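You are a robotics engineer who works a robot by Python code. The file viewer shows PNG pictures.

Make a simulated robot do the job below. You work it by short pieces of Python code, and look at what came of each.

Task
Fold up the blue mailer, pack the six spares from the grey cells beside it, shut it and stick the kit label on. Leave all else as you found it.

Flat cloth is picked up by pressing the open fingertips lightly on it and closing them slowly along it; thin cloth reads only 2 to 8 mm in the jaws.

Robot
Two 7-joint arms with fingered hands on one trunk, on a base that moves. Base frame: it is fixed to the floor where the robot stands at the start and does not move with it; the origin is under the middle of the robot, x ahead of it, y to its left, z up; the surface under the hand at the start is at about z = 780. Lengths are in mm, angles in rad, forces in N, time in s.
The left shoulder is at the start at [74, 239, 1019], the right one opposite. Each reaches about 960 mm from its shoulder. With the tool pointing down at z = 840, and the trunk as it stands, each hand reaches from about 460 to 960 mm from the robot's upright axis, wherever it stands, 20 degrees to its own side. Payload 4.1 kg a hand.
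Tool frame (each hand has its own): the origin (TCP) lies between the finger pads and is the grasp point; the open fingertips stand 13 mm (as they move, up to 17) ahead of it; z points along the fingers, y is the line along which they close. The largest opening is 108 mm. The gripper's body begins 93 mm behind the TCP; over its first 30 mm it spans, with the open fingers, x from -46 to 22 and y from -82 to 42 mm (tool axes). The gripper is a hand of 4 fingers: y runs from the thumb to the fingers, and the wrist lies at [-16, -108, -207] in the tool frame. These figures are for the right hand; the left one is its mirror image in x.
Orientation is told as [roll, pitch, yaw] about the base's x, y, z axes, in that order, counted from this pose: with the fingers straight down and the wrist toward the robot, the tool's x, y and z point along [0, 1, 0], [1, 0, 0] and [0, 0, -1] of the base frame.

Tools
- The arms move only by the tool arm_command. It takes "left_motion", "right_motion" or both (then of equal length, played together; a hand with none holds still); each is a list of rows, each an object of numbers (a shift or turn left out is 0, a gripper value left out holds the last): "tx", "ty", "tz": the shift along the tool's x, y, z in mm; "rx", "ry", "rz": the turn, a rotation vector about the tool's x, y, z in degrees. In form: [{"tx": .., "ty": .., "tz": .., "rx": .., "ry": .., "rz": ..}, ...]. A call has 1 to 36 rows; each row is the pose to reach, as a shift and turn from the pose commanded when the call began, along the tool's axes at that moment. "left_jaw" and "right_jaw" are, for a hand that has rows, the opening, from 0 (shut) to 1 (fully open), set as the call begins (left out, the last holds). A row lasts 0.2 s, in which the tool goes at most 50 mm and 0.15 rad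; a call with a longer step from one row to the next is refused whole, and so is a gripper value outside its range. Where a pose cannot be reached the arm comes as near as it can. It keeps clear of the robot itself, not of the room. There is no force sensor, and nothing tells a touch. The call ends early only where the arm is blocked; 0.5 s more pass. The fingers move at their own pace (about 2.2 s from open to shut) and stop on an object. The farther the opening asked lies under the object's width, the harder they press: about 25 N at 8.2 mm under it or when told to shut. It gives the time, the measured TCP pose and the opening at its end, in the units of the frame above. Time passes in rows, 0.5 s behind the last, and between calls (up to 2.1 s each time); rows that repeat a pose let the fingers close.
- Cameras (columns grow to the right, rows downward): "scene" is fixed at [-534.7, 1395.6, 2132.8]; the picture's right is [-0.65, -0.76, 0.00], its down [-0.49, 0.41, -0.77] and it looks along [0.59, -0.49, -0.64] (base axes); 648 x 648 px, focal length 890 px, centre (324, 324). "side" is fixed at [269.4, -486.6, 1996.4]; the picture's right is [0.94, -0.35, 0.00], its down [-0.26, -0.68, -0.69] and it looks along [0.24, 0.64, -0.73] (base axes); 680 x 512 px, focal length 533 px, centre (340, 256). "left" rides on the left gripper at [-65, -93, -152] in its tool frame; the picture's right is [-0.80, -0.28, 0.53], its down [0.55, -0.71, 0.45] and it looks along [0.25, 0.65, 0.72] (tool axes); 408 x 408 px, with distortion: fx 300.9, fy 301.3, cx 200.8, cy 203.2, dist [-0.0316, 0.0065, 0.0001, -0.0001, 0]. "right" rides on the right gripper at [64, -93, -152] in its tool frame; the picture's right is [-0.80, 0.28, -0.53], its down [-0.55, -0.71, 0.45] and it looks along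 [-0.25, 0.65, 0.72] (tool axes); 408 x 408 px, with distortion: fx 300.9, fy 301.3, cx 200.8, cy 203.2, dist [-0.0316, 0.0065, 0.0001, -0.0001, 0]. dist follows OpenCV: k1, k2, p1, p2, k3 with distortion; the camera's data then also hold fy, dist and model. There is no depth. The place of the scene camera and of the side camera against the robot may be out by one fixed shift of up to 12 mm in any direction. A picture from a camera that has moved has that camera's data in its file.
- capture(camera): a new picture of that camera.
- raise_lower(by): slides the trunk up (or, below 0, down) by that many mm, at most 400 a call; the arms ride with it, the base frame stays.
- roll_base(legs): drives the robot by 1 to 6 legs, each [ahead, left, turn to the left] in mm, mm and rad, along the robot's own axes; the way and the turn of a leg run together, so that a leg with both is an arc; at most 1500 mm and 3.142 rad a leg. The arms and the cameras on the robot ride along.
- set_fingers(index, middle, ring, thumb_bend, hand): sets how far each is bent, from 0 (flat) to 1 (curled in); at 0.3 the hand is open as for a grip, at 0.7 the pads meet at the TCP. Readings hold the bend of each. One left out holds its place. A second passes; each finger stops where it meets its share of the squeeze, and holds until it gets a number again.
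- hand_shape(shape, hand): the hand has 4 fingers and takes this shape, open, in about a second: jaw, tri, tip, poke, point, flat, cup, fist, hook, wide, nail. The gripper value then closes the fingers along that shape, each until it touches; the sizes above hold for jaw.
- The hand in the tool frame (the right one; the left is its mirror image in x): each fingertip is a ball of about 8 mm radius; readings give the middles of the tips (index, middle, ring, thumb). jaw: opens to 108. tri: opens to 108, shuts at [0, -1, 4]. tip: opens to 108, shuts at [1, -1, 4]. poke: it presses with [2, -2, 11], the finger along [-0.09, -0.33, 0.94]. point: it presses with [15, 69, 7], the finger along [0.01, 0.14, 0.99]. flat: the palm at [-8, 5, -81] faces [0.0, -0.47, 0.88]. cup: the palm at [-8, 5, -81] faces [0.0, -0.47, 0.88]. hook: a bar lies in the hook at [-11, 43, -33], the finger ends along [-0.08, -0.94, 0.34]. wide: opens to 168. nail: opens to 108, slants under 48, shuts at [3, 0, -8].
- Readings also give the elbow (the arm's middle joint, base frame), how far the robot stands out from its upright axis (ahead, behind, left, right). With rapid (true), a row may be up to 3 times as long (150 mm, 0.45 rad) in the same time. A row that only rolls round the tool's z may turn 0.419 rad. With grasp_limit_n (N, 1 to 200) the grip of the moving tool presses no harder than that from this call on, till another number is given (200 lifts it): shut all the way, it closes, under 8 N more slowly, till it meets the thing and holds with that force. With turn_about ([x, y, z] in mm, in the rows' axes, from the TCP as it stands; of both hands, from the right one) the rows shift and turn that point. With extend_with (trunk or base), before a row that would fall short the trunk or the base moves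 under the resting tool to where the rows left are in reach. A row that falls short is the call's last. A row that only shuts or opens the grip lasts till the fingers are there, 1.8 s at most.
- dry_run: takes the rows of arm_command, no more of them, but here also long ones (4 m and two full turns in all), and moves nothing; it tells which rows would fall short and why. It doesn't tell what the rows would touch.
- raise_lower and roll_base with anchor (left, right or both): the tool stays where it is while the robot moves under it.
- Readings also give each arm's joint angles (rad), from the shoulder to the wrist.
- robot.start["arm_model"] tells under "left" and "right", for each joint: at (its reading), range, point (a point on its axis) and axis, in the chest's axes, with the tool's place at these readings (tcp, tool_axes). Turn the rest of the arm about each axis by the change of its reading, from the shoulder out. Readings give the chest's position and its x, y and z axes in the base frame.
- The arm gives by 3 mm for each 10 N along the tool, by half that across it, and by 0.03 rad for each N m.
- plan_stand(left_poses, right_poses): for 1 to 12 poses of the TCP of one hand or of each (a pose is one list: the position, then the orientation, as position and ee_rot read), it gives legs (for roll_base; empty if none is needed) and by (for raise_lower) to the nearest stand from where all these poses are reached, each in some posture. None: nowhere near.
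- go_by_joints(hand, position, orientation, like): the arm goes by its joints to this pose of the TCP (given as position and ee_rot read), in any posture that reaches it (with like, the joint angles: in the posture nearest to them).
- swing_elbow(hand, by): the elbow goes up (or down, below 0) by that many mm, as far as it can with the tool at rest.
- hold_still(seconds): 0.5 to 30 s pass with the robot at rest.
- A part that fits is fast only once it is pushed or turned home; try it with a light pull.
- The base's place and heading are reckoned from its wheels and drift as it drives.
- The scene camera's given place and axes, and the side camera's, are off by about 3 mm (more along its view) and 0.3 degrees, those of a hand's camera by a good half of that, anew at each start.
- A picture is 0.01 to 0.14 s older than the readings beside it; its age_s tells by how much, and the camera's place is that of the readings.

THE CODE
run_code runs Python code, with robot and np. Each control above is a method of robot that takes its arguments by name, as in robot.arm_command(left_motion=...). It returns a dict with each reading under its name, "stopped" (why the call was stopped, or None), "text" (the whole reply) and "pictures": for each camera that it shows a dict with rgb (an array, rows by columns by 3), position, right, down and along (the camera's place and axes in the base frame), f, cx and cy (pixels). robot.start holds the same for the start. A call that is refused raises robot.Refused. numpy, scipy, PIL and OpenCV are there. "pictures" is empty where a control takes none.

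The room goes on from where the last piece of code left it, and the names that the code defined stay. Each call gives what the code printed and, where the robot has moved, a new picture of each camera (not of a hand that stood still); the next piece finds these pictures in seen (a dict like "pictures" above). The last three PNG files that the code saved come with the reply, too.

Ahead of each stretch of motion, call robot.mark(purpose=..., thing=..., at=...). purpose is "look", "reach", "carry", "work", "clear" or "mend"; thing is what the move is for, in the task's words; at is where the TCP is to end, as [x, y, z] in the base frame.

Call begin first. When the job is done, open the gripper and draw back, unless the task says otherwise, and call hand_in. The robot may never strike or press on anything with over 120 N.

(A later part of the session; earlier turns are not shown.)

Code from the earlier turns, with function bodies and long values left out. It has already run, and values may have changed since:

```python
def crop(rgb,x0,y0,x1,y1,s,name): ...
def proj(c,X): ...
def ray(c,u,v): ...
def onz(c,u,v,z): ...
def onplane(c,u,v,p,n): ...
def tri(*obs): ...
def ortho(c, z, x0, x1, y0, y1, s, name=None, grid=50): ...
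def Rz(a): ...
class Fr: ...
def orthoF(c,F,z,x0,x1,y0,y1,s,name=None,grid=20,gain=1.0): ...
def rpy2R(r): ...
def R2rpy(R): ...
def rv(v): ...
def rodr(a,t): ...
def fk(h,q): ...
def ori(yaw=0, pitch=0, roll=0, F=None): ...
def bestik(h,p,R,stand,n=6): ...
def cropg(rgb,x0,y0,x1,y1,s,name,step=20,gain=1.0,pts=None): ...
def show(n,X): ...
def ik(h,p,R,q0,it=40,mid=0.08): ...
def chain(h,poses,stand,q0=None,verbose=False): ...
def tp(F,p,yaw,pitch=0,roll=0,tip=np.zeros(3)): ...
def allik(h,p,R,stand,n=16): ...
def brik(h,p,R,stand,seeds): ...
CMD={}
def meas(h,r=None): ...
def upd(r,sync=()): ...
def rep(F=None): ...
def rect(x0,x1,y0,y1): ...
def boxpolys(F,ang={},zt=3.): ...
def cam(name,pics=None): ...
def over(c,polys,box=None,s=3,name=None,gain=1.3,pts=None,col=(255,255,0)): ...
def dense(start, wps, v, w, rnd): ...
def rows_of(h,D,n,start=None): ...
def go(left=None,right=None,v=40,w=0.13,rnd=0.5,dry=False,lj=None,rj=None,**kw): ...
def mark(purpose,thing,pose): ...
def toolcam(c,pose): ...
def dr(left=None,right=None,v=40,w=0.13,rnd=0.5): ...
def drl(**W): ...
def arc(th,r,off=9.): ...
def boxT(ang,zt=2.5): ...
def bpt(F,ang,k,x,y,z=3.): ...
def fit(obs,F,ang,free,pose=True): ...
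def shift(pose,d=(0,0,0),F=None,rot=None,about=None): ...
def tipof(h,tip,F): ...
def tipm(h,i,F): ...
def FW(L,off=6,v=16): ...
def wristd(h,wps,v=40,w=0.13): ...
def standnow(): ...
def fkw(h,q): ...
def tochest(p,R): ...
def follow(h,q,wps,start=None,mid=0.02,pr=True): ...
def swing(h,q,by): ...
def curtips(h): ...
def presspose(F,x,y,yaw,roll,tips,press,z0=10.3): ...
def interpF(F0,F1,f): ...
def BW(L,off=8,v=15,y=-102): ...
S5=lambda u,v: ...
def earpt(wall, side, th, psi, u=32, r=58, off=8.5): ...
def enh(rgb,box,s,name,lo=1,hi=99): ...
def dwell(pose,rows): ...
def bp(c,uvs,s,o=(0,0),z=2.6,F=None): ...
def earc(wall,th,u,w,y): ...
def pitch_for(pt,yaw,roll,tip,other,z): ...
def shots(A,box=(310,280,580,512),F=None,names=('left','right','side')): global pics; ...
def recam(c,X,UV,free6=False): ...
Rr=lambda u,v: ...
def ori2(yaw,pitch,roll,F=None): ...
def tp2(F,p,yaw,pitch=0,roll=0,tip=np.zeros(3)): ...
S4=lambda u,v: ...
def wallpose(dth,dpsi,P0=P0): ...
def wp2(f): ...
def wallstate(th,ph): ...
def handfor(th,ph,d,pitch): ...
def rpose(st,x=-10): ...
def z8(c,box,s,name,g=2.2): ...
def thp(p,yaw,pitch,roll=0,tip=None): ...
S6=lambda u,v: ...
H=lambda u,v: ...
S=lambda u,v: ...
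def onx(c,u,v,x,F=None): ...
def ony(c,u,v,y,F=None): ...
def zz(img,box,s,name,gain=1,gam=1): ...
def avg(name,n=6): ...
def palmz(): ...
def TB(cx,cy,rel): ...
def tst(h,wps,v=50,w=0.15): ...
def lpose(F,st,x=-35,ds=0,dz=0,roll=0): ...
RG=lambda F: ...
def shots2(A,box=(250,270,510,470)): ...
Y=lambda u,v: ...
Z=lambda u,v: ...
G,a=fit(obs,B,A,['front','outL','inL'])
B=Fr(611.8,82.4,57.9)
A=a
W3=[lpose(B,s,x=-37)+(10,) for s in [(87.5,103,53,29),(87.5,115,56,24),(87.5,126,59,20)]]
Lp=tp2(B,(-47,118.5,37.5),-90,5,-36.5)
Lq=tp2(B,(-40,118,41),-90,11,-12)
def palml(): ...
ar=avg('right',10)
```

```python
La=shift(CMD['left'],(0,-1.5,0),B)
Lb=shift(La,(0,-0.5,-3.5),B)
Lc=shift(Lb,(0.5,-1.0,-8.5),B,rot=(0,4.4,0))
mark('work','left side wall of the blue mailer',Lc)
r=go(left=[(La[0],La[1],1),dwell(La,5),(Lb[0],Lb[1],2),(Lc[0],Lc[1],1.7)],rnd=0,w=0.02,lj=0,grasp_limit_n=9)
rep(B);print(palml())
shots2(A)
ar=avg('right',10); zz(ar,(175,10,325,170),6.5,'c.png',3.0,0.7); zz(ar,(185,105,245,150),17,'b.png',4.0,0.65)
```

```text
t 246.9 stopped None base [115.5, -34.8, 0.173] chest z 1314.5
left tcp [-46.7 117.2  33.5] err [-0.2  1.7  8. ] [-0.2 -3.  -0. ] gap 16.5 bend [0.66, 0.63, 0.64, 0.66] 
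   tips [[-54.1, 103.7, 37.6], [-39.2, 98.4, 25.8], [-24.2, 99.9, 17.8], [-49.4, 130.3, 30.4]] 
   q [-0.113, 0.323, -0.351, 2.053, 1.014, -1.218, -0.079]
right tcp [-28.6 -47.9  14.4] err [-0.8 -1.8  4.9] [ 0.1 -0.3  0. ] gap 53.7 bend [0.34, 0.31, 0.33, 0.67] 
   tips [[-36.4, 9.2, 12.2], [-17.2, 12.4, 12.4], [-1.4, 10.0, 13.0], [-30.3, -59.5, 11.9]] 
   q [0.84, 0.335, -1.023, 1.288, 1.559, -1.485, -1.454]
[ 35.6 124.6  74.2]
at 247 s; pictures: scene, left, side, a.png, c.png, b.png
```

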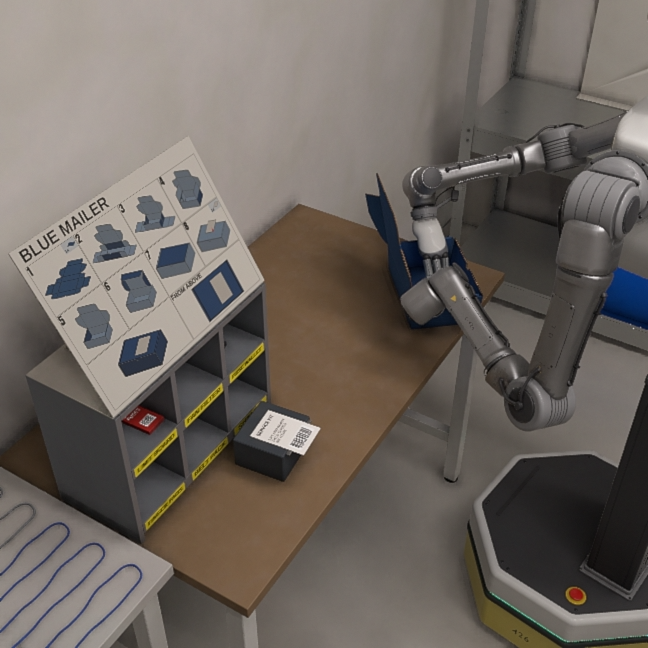

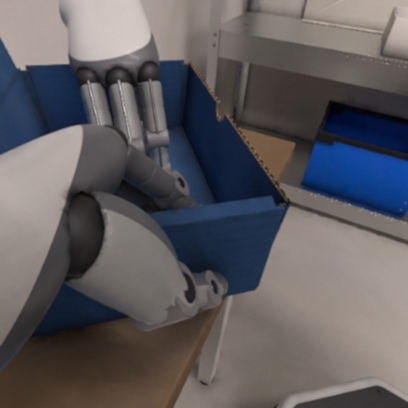

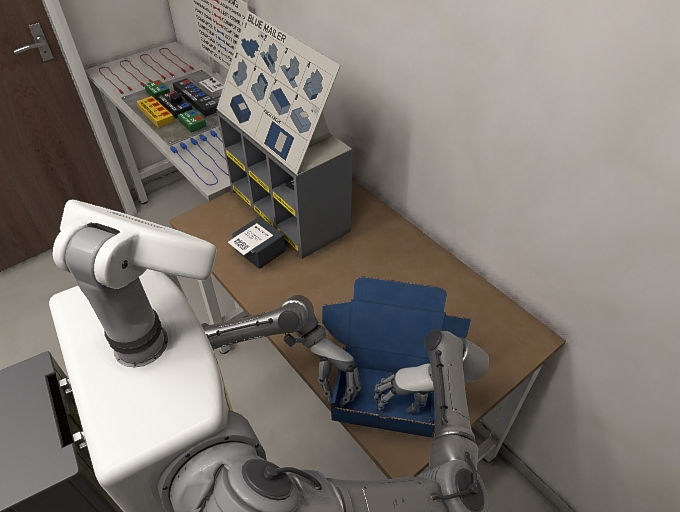

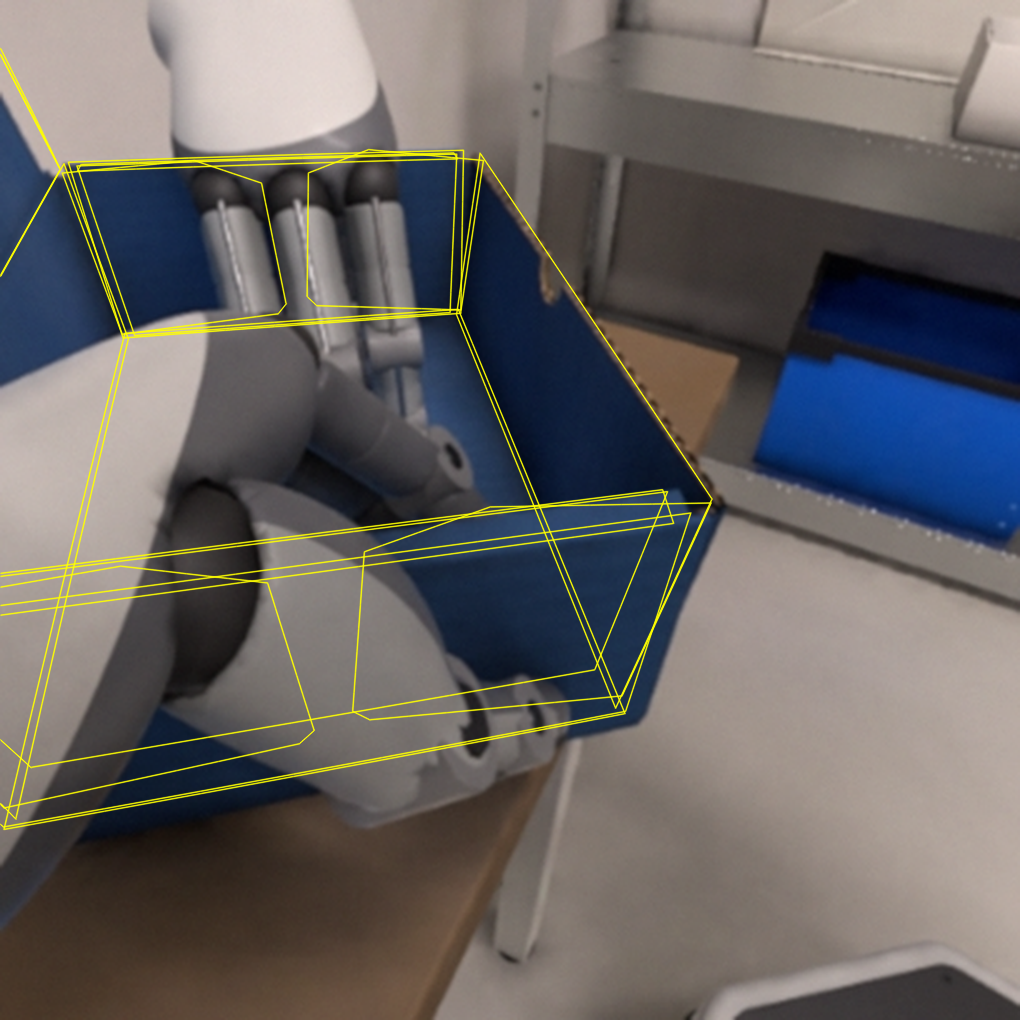

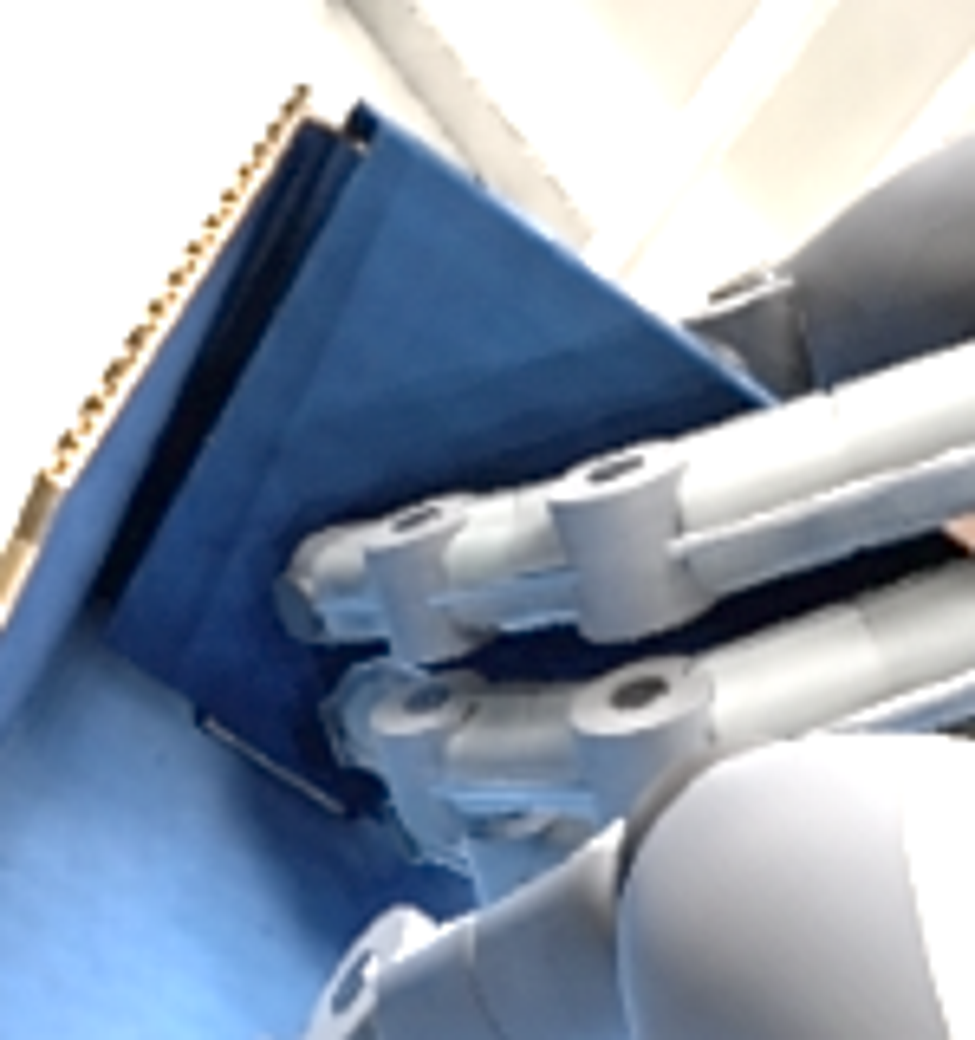

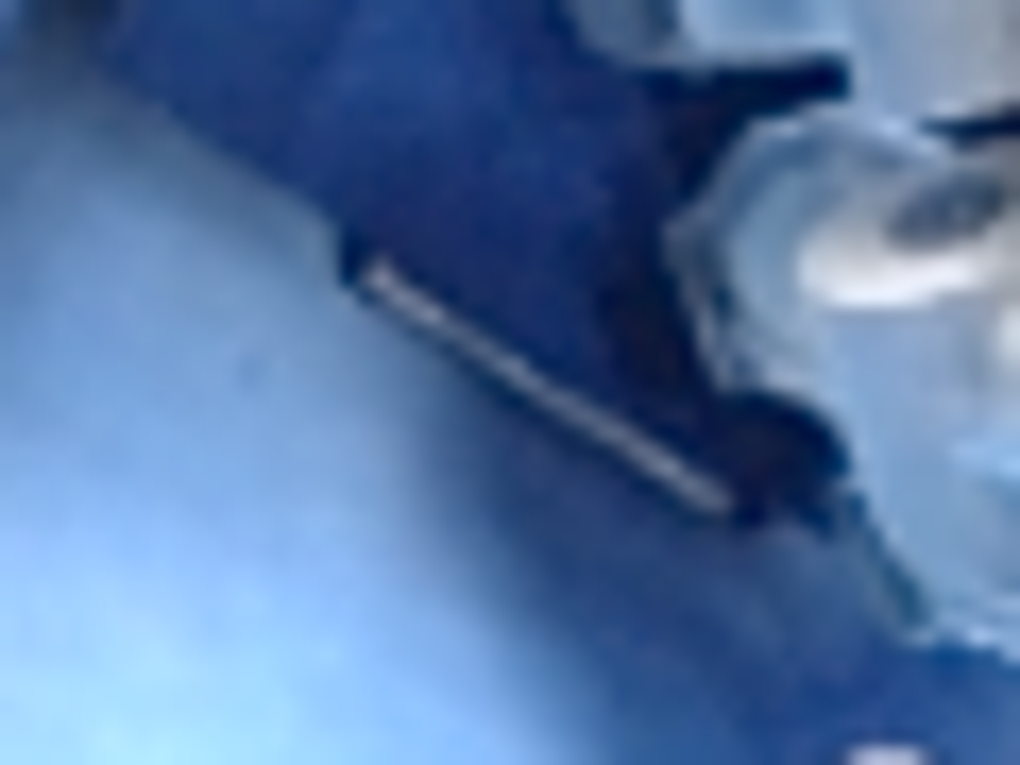

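```python
Lhalf=shift(CMD['left'],(0,0.5,5.5),B,rot=(0,-2.6,0))
Lfull=shift(CMD['left'],(0,1.0,-0.5),B,rot=(0,0.3,0))
mark('work','left side wall of the blue mailer',Lfull)
r=go(left=[(Lhalf[0],Lhalf[1],3),dwell(Lhalf,3),(Lfull[0],Lfull[1],1.8)],rnd=0,w=0.03,lj=0,grasp_limit_n=14)
rep(B);print(palml())
shots2(A)
ar=avg('right',10); zz(ar,(175,10,325,170),6.5,'c.png',3.0,0.7); zz(ar,(185,105,245,150),17,'b.png',4.0,0.65)
```

```text
t 249.2 stopped None base [115.5, -34.8, 0.173] chest z 1314.5
left tcp [-46.7 116.8  32.6] err [-0.2  0.3  7.6] [-0.4 -3.2 -0.4] gap 16.5 bend [0.66, 0.65, 0.64, 0.66] 
   tips [[-54.2, 103.4, 36.8], [-39.9, 99.5, 25.6], [-24.3, 99.3, 16.9], [-49.5, 129.4, 30.2]] 
   q [-0.112, 0.328, -0.353, 2.053, 1.023, -1.218, -0.082]
right tcp [-27.3 -46.3  14.9] err [ 0.5 -0.2  5.4] [ 0.3 -0.2  0.1] gap 54.8 bend [0.34, 0.39, 0.33, 0.67] 
   tips [[-35.2, 10.8, 12.9], [-19.5, 3.4, 11.2], [-0.2, 11.7, 13.7], [-27.9, -57.1, 12.6]] 
   q [0.84, 0.335, -1.021, 1.29, 1.562, -1.487, -1.456]
[ 35.8 123.7  73. ]
at 249 s; pictures: scene, side, a.png, c.png, b.png
```

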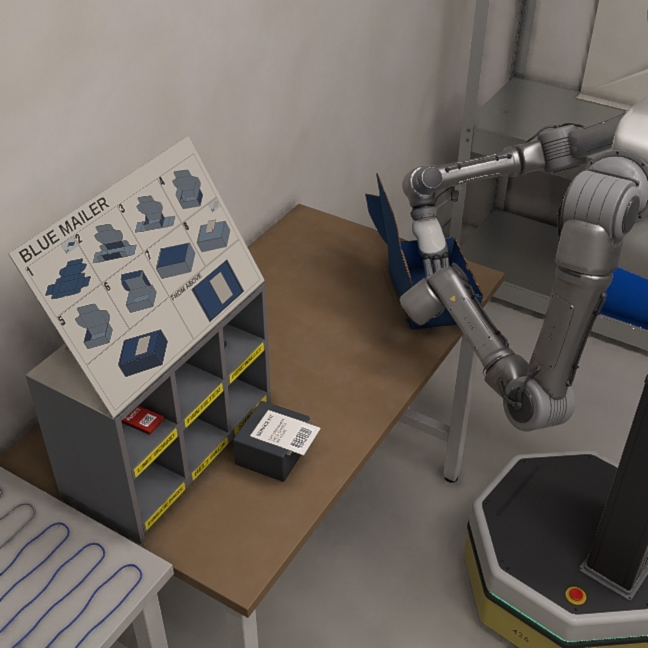

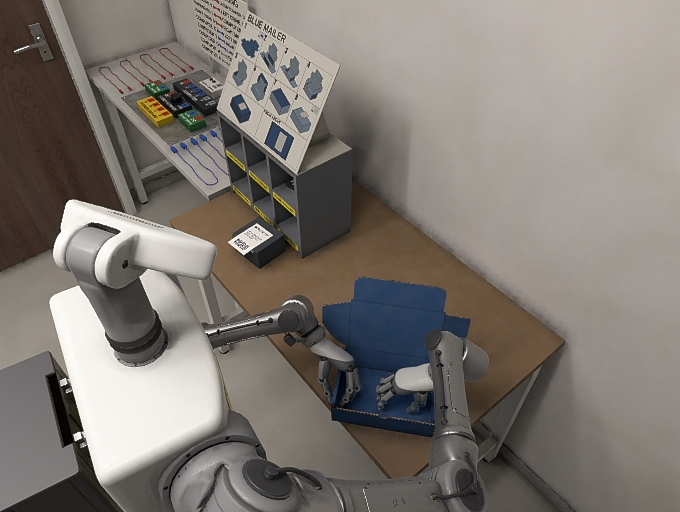

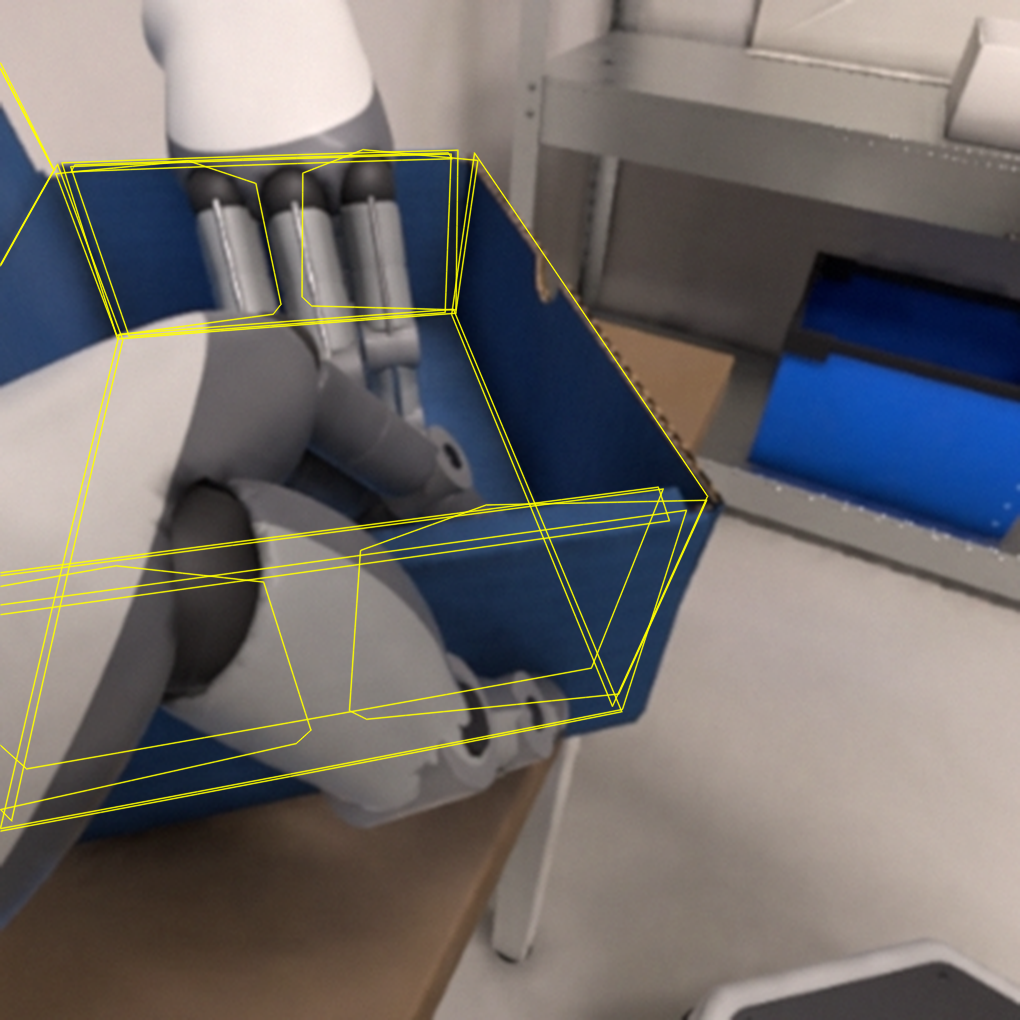

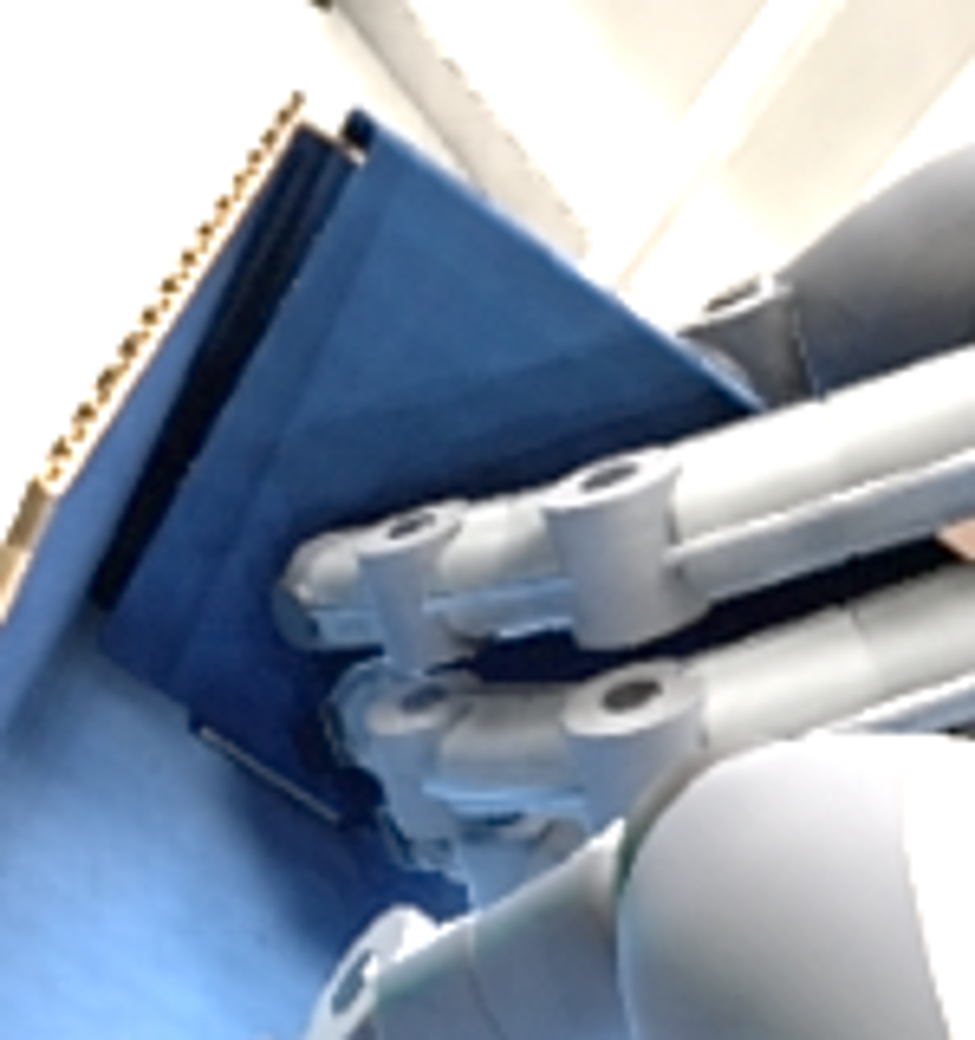

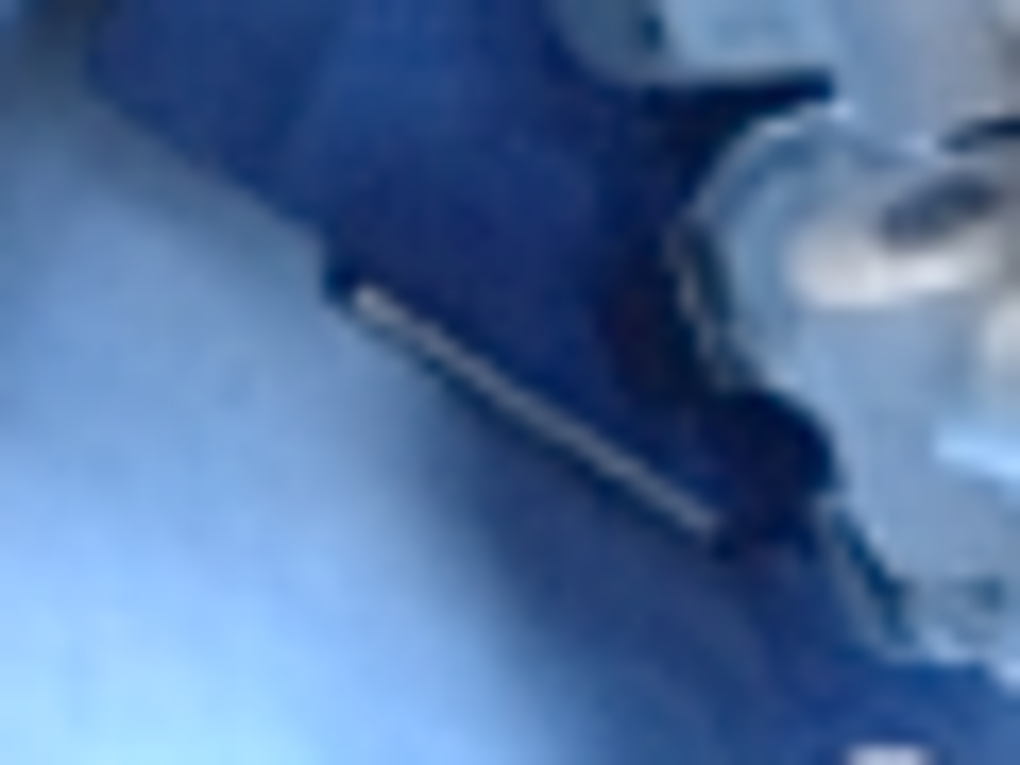

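```python
Lo=tp2(B,(-47,117.5,38.5),-90,5,-36.5)
mark('work','left side wall of the blue mailer',Lo)
r=go(left=[(Lo[0],Lo[1],5),dwell(Lo,4)],rnd=0,w=0.05,lj=0,grasp_limit_n=200)
rep(B);print(palml())
shots2(A)
ar=avg('right',10); zz(ar,(175,10,325,170),6.5,'c.png',3.0,0.7); zz(ar,(185,105,245,150),17,'b.png',4.0,0.65)
```

```text
t 251.1 stopped None base [115.5, -34.8, 0.173] chest z 1314.3
left tcp [-49.2 120.   36.7] err [-2.2  2.5 -1.8] [ 0.4 -0.1 -0.4] gap 10.4 bend [0.68, 0.68, 0.68, 0.69] 
   tips [[-57.7, 107.8, 40.3], [-42.4, 107.6, 30.1], [-25.8, 108.7, 21.6], [-52.0, 128.3, 35.5]] 
   q [-0.12, 0.332, -0.367, 2.087, 0.977, -1.227, -0.059]
right tcp [-28.5 -46.7  16.6] err [-0.7 -0.6  7.1] [ 0.8 -0.2  0.3] gap 53.9 bend [0.34, 0.36, 0.33, 0.67] 
   tips [[-36.6, 10.4, 15.1], [-19.0, 7.1, 14.0], [-1.6, 11.4, 16.0], [-29.9, -57.6, 14.6]] 
   q [0.838, 0.339, -1.016, 1.293, 1.571, -1.492, -1.461]
[ 32.1 126.3  79.5]
at 251 s; pictures: scene, left, side, a.png, c.png, b.png
```

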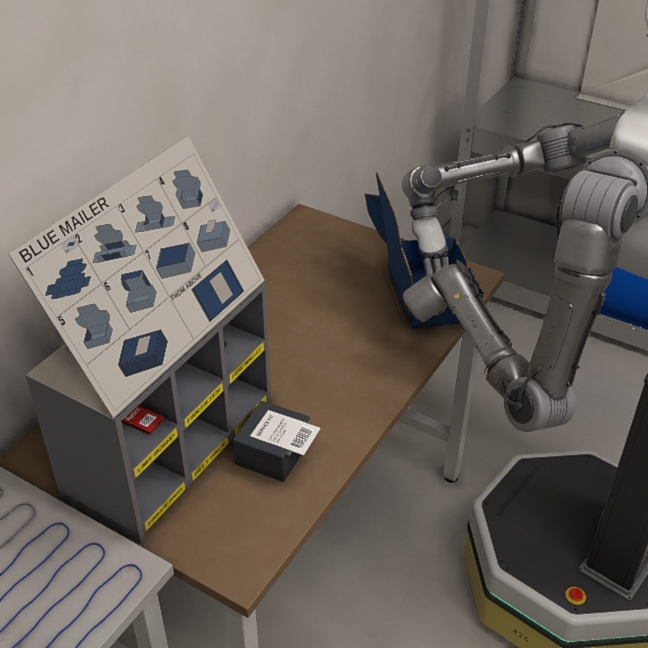

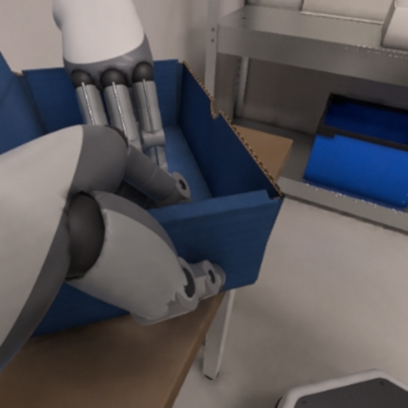

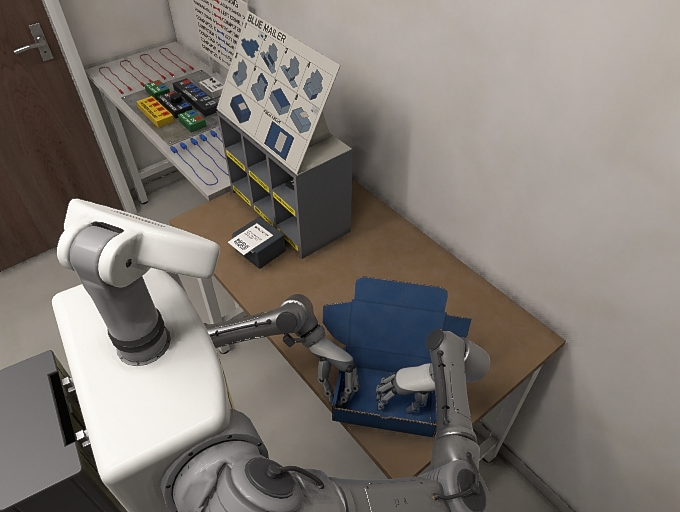

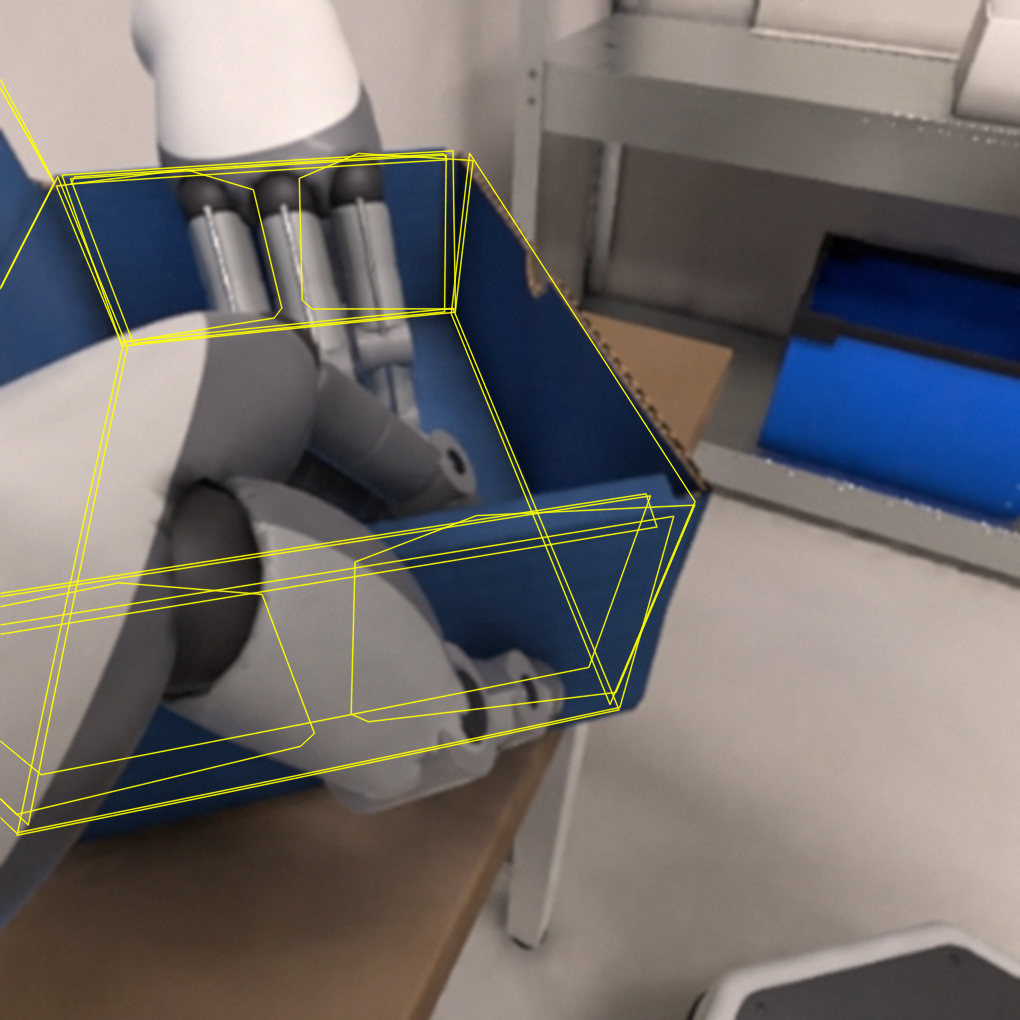

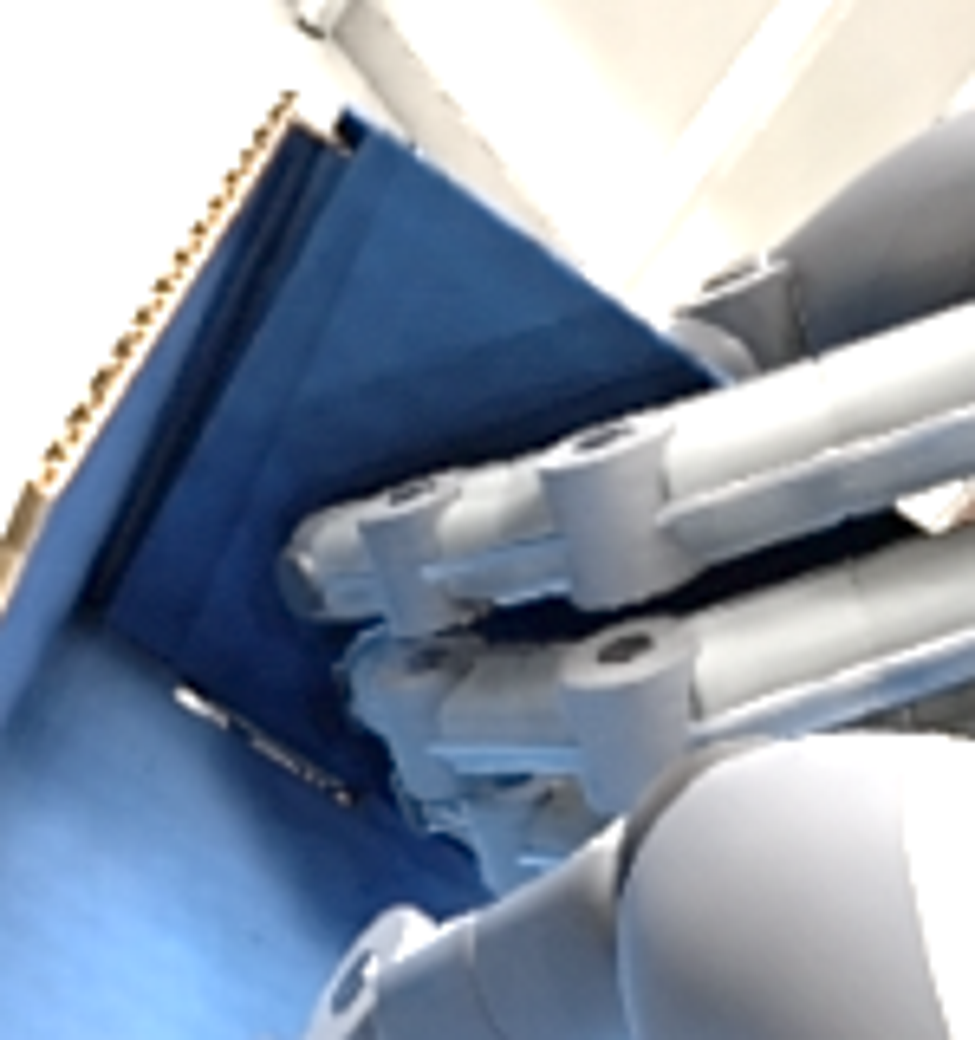

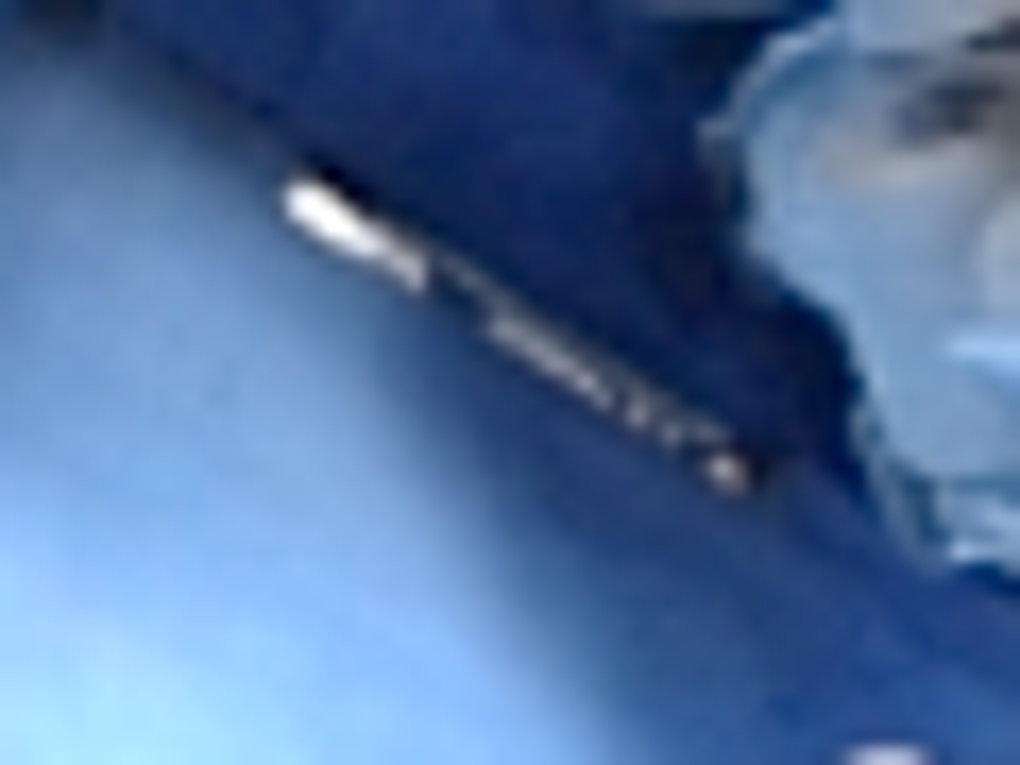

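```python
Lb=shift(CMD['left'],(0,-0.3,-4.5),B)
Lc=shift(Lb,(0.3,-0.7,-9.5),B,rot=(0,4.6,0))
mark('work','left side wall of the blue mailer',Lc)
r=go(left=[(Lb[0],Lb[1],2.2),(Lc[0],Lc[1],1.8)],rnd=0,w=0.02,lj=0,grasp_limit_n=8)
rep(B);print(palml())
shots2(A)
ar=avg('right',10); zz(ar,(175,10,325,170),6.5,'c.png',3.0,0.7); zz(ar,(185,105,245,150),17,'b.png',4.0,0.65)
```

```text
t 253.2 stopped None base [115.5, -34.8, 0.173] chest z 1313.4
left tcp [-47.4 117.3  32.4] err [-0.7  0.8  7.9] [-0.4 -2.8 -0.3] gap 11.5 bend [0.69, 0.65, 0.68, 0.68] 
   tips [[-55.8, 105.2, 36.4], [-40.3, 101.5, 25.1], [-24.6, 105.7, 16.3], [-50.8, 127.8, 29.8]] 
   q [-0.113, 0.323, -0.349, 2.051, 1.023, -1.22, -0.082]
right tcp [-28.6 -46.1  16.1] err [-0.8 -0.   6.6] [ 0.2 -0.2 -0.1] gap 54.0 bend [0.34, 0.31, 0.33, 0.42] 
   tips [[-36.3, 11.0, 14.0], [-18.3, 13.6, 12.8], [-1.3, 11.8, 14.8], [-29.6, -58.4, 13.8]] 
   q [0.84, 0.335, -1.021, 1.292, 1.56, -1.485, -1.45]
[ 35.2 124.4  72.5]
at 253 s; pictures: scene, left, side, a.png, c.png, b.png
```

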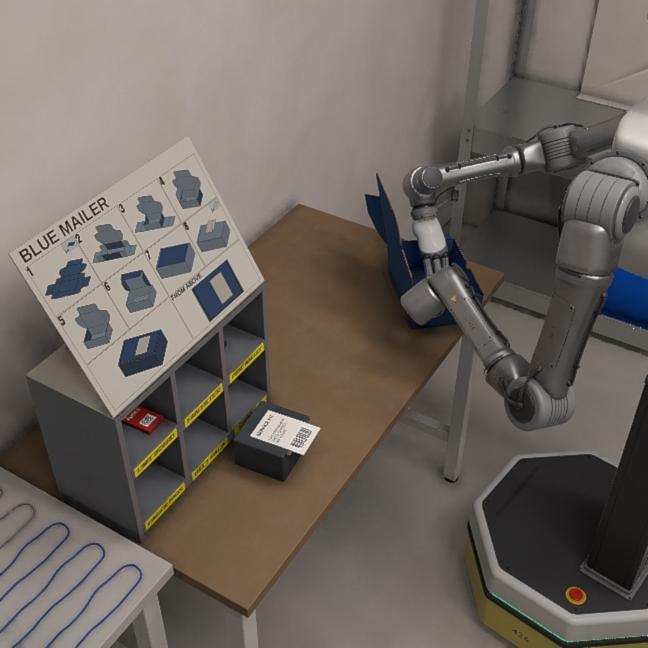

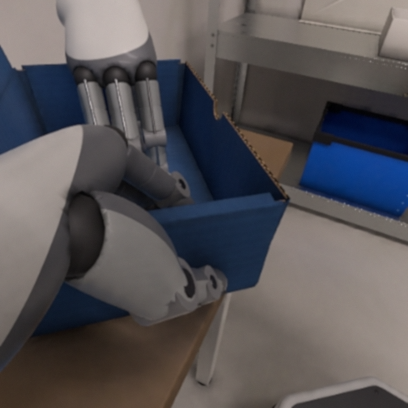

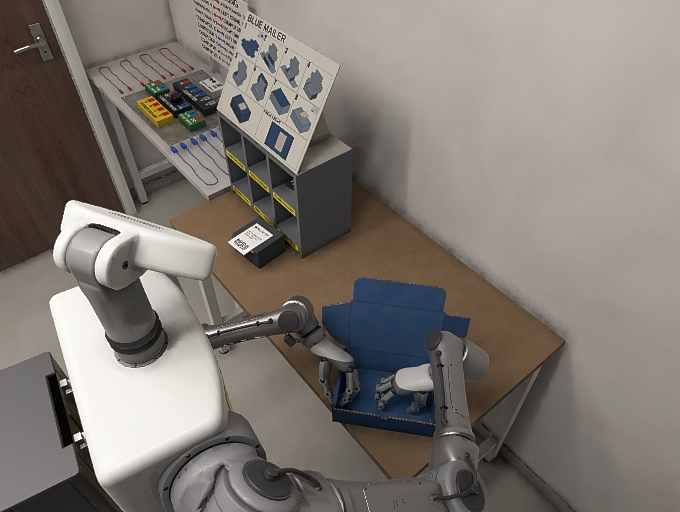

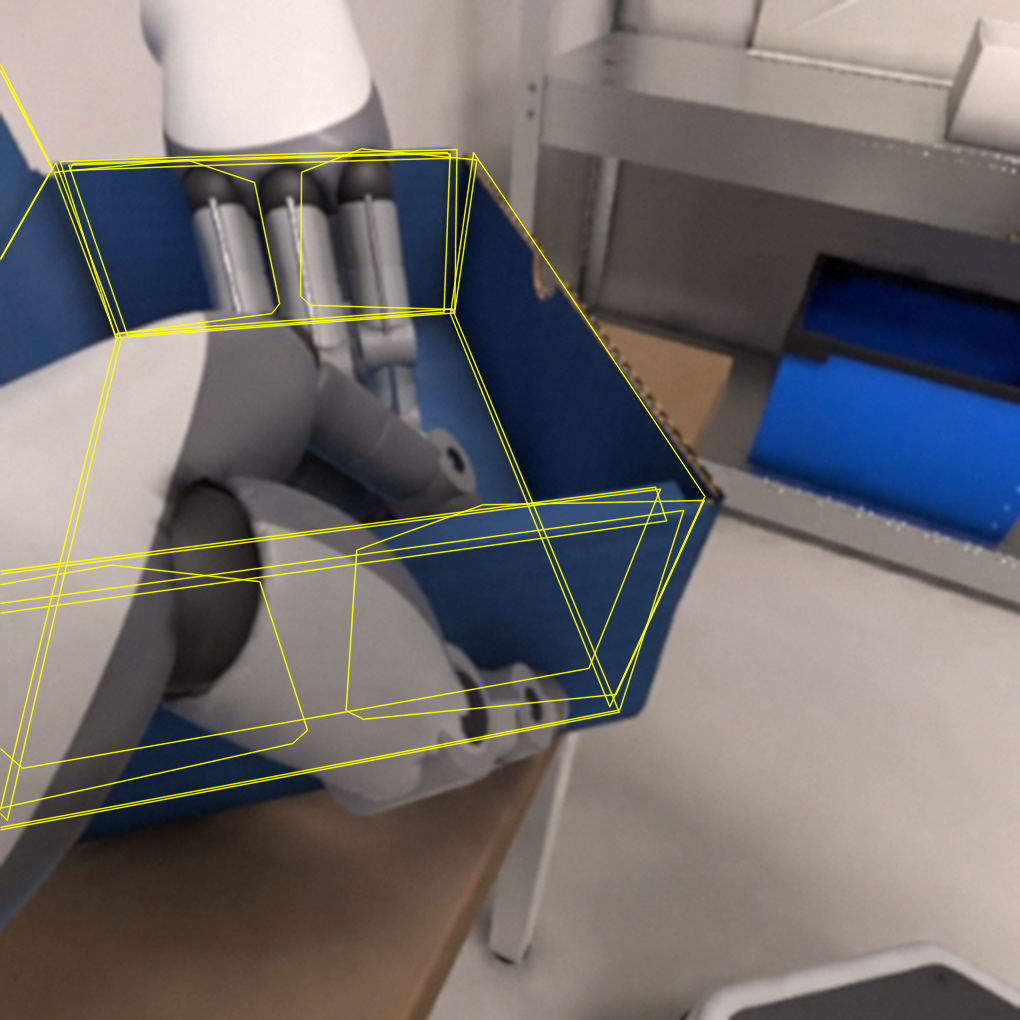

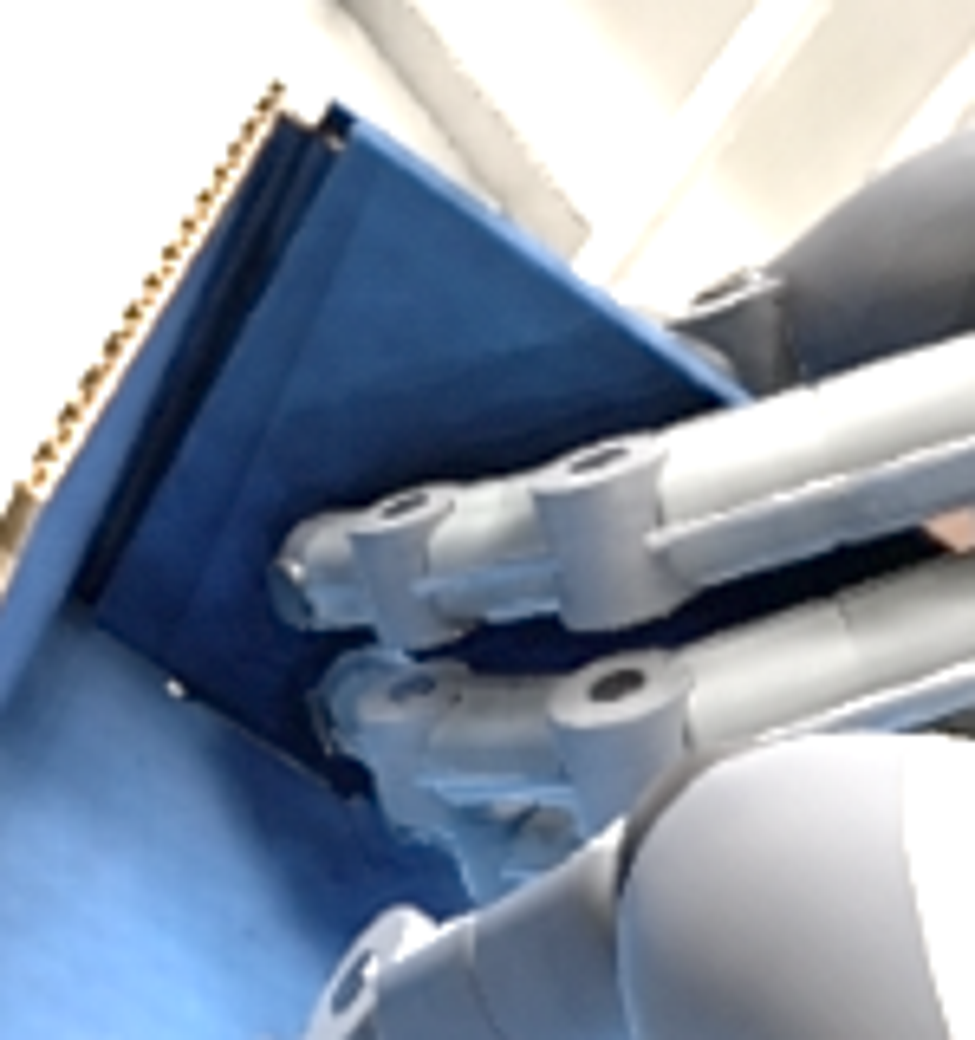

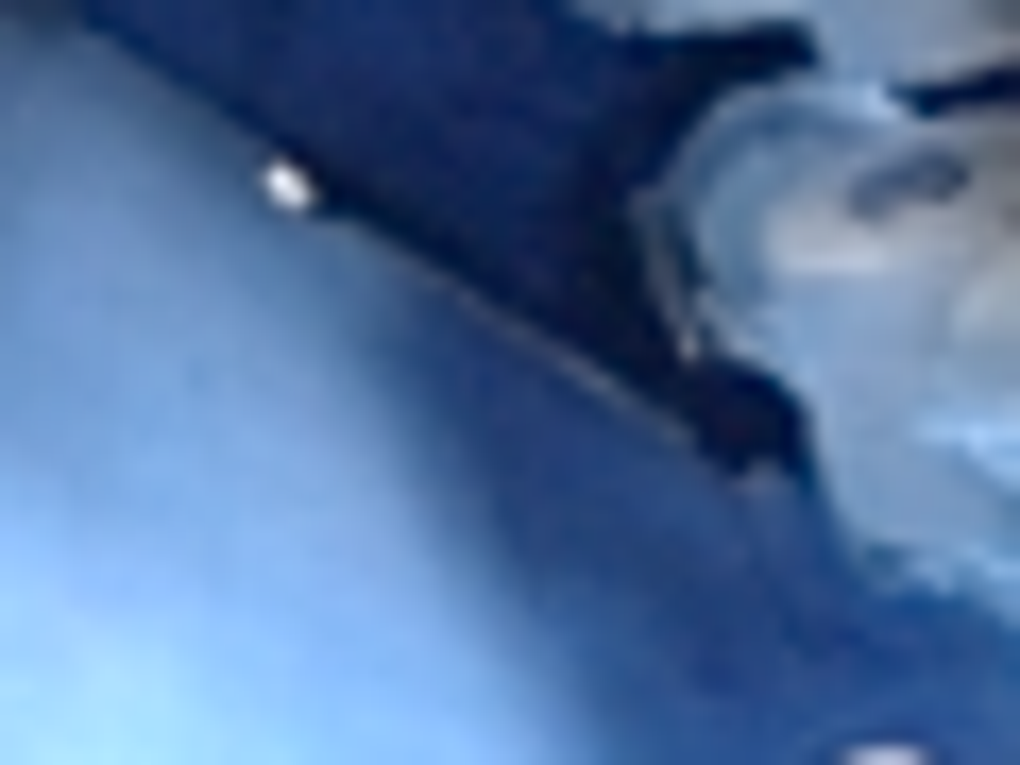

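```python
import inspect
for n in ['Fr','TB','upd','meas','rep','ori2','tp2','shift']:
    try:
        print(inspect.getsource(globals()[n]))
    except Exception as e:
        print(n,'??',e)
shots2(A)
```

```text
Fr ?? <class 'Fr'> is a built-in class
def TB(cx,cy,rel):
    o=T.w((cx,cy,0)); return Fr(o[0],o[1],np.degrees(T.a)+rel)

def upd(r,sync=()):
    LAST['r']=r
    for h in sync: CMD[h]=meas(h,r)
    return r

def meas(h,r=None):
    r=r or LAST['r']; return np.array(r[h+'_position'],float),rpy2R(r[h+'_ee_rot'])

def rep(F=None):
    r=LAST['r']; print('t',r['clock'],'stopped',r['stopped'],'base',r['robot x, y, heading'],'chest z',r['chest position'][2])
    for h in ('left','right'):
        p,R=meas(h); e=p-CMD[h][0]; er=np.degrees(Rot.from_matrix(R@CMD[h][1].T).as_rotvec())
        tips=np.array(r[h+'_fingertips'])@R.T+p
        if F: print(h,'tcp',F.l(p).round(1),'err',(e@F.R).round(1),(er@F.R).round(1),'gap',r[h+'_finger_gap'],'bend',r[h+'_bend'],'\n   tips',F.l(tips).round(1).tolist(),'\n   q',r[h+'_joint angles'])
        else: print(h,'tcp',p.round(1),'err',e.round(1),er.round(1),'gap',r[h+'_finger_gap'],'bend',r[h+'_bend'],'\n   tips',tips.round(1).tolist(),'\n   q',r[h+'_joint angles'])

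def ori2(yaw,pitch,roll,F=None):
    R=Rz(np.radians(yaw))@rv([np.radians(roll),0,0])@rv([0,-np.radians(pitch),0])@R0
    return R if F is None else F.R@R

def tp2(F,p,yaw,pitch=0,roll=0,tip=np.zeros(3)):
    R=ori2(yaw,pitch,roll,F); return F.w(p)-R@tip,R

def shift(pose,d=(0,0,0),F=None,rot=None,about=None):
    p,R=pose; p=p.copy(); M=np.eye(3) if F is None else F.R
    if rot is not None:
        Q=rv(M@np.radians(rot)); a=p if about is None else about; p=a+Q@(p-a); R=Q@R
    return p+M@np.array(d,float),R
at 253 s; pictures: a.png, b.png, c.png
```

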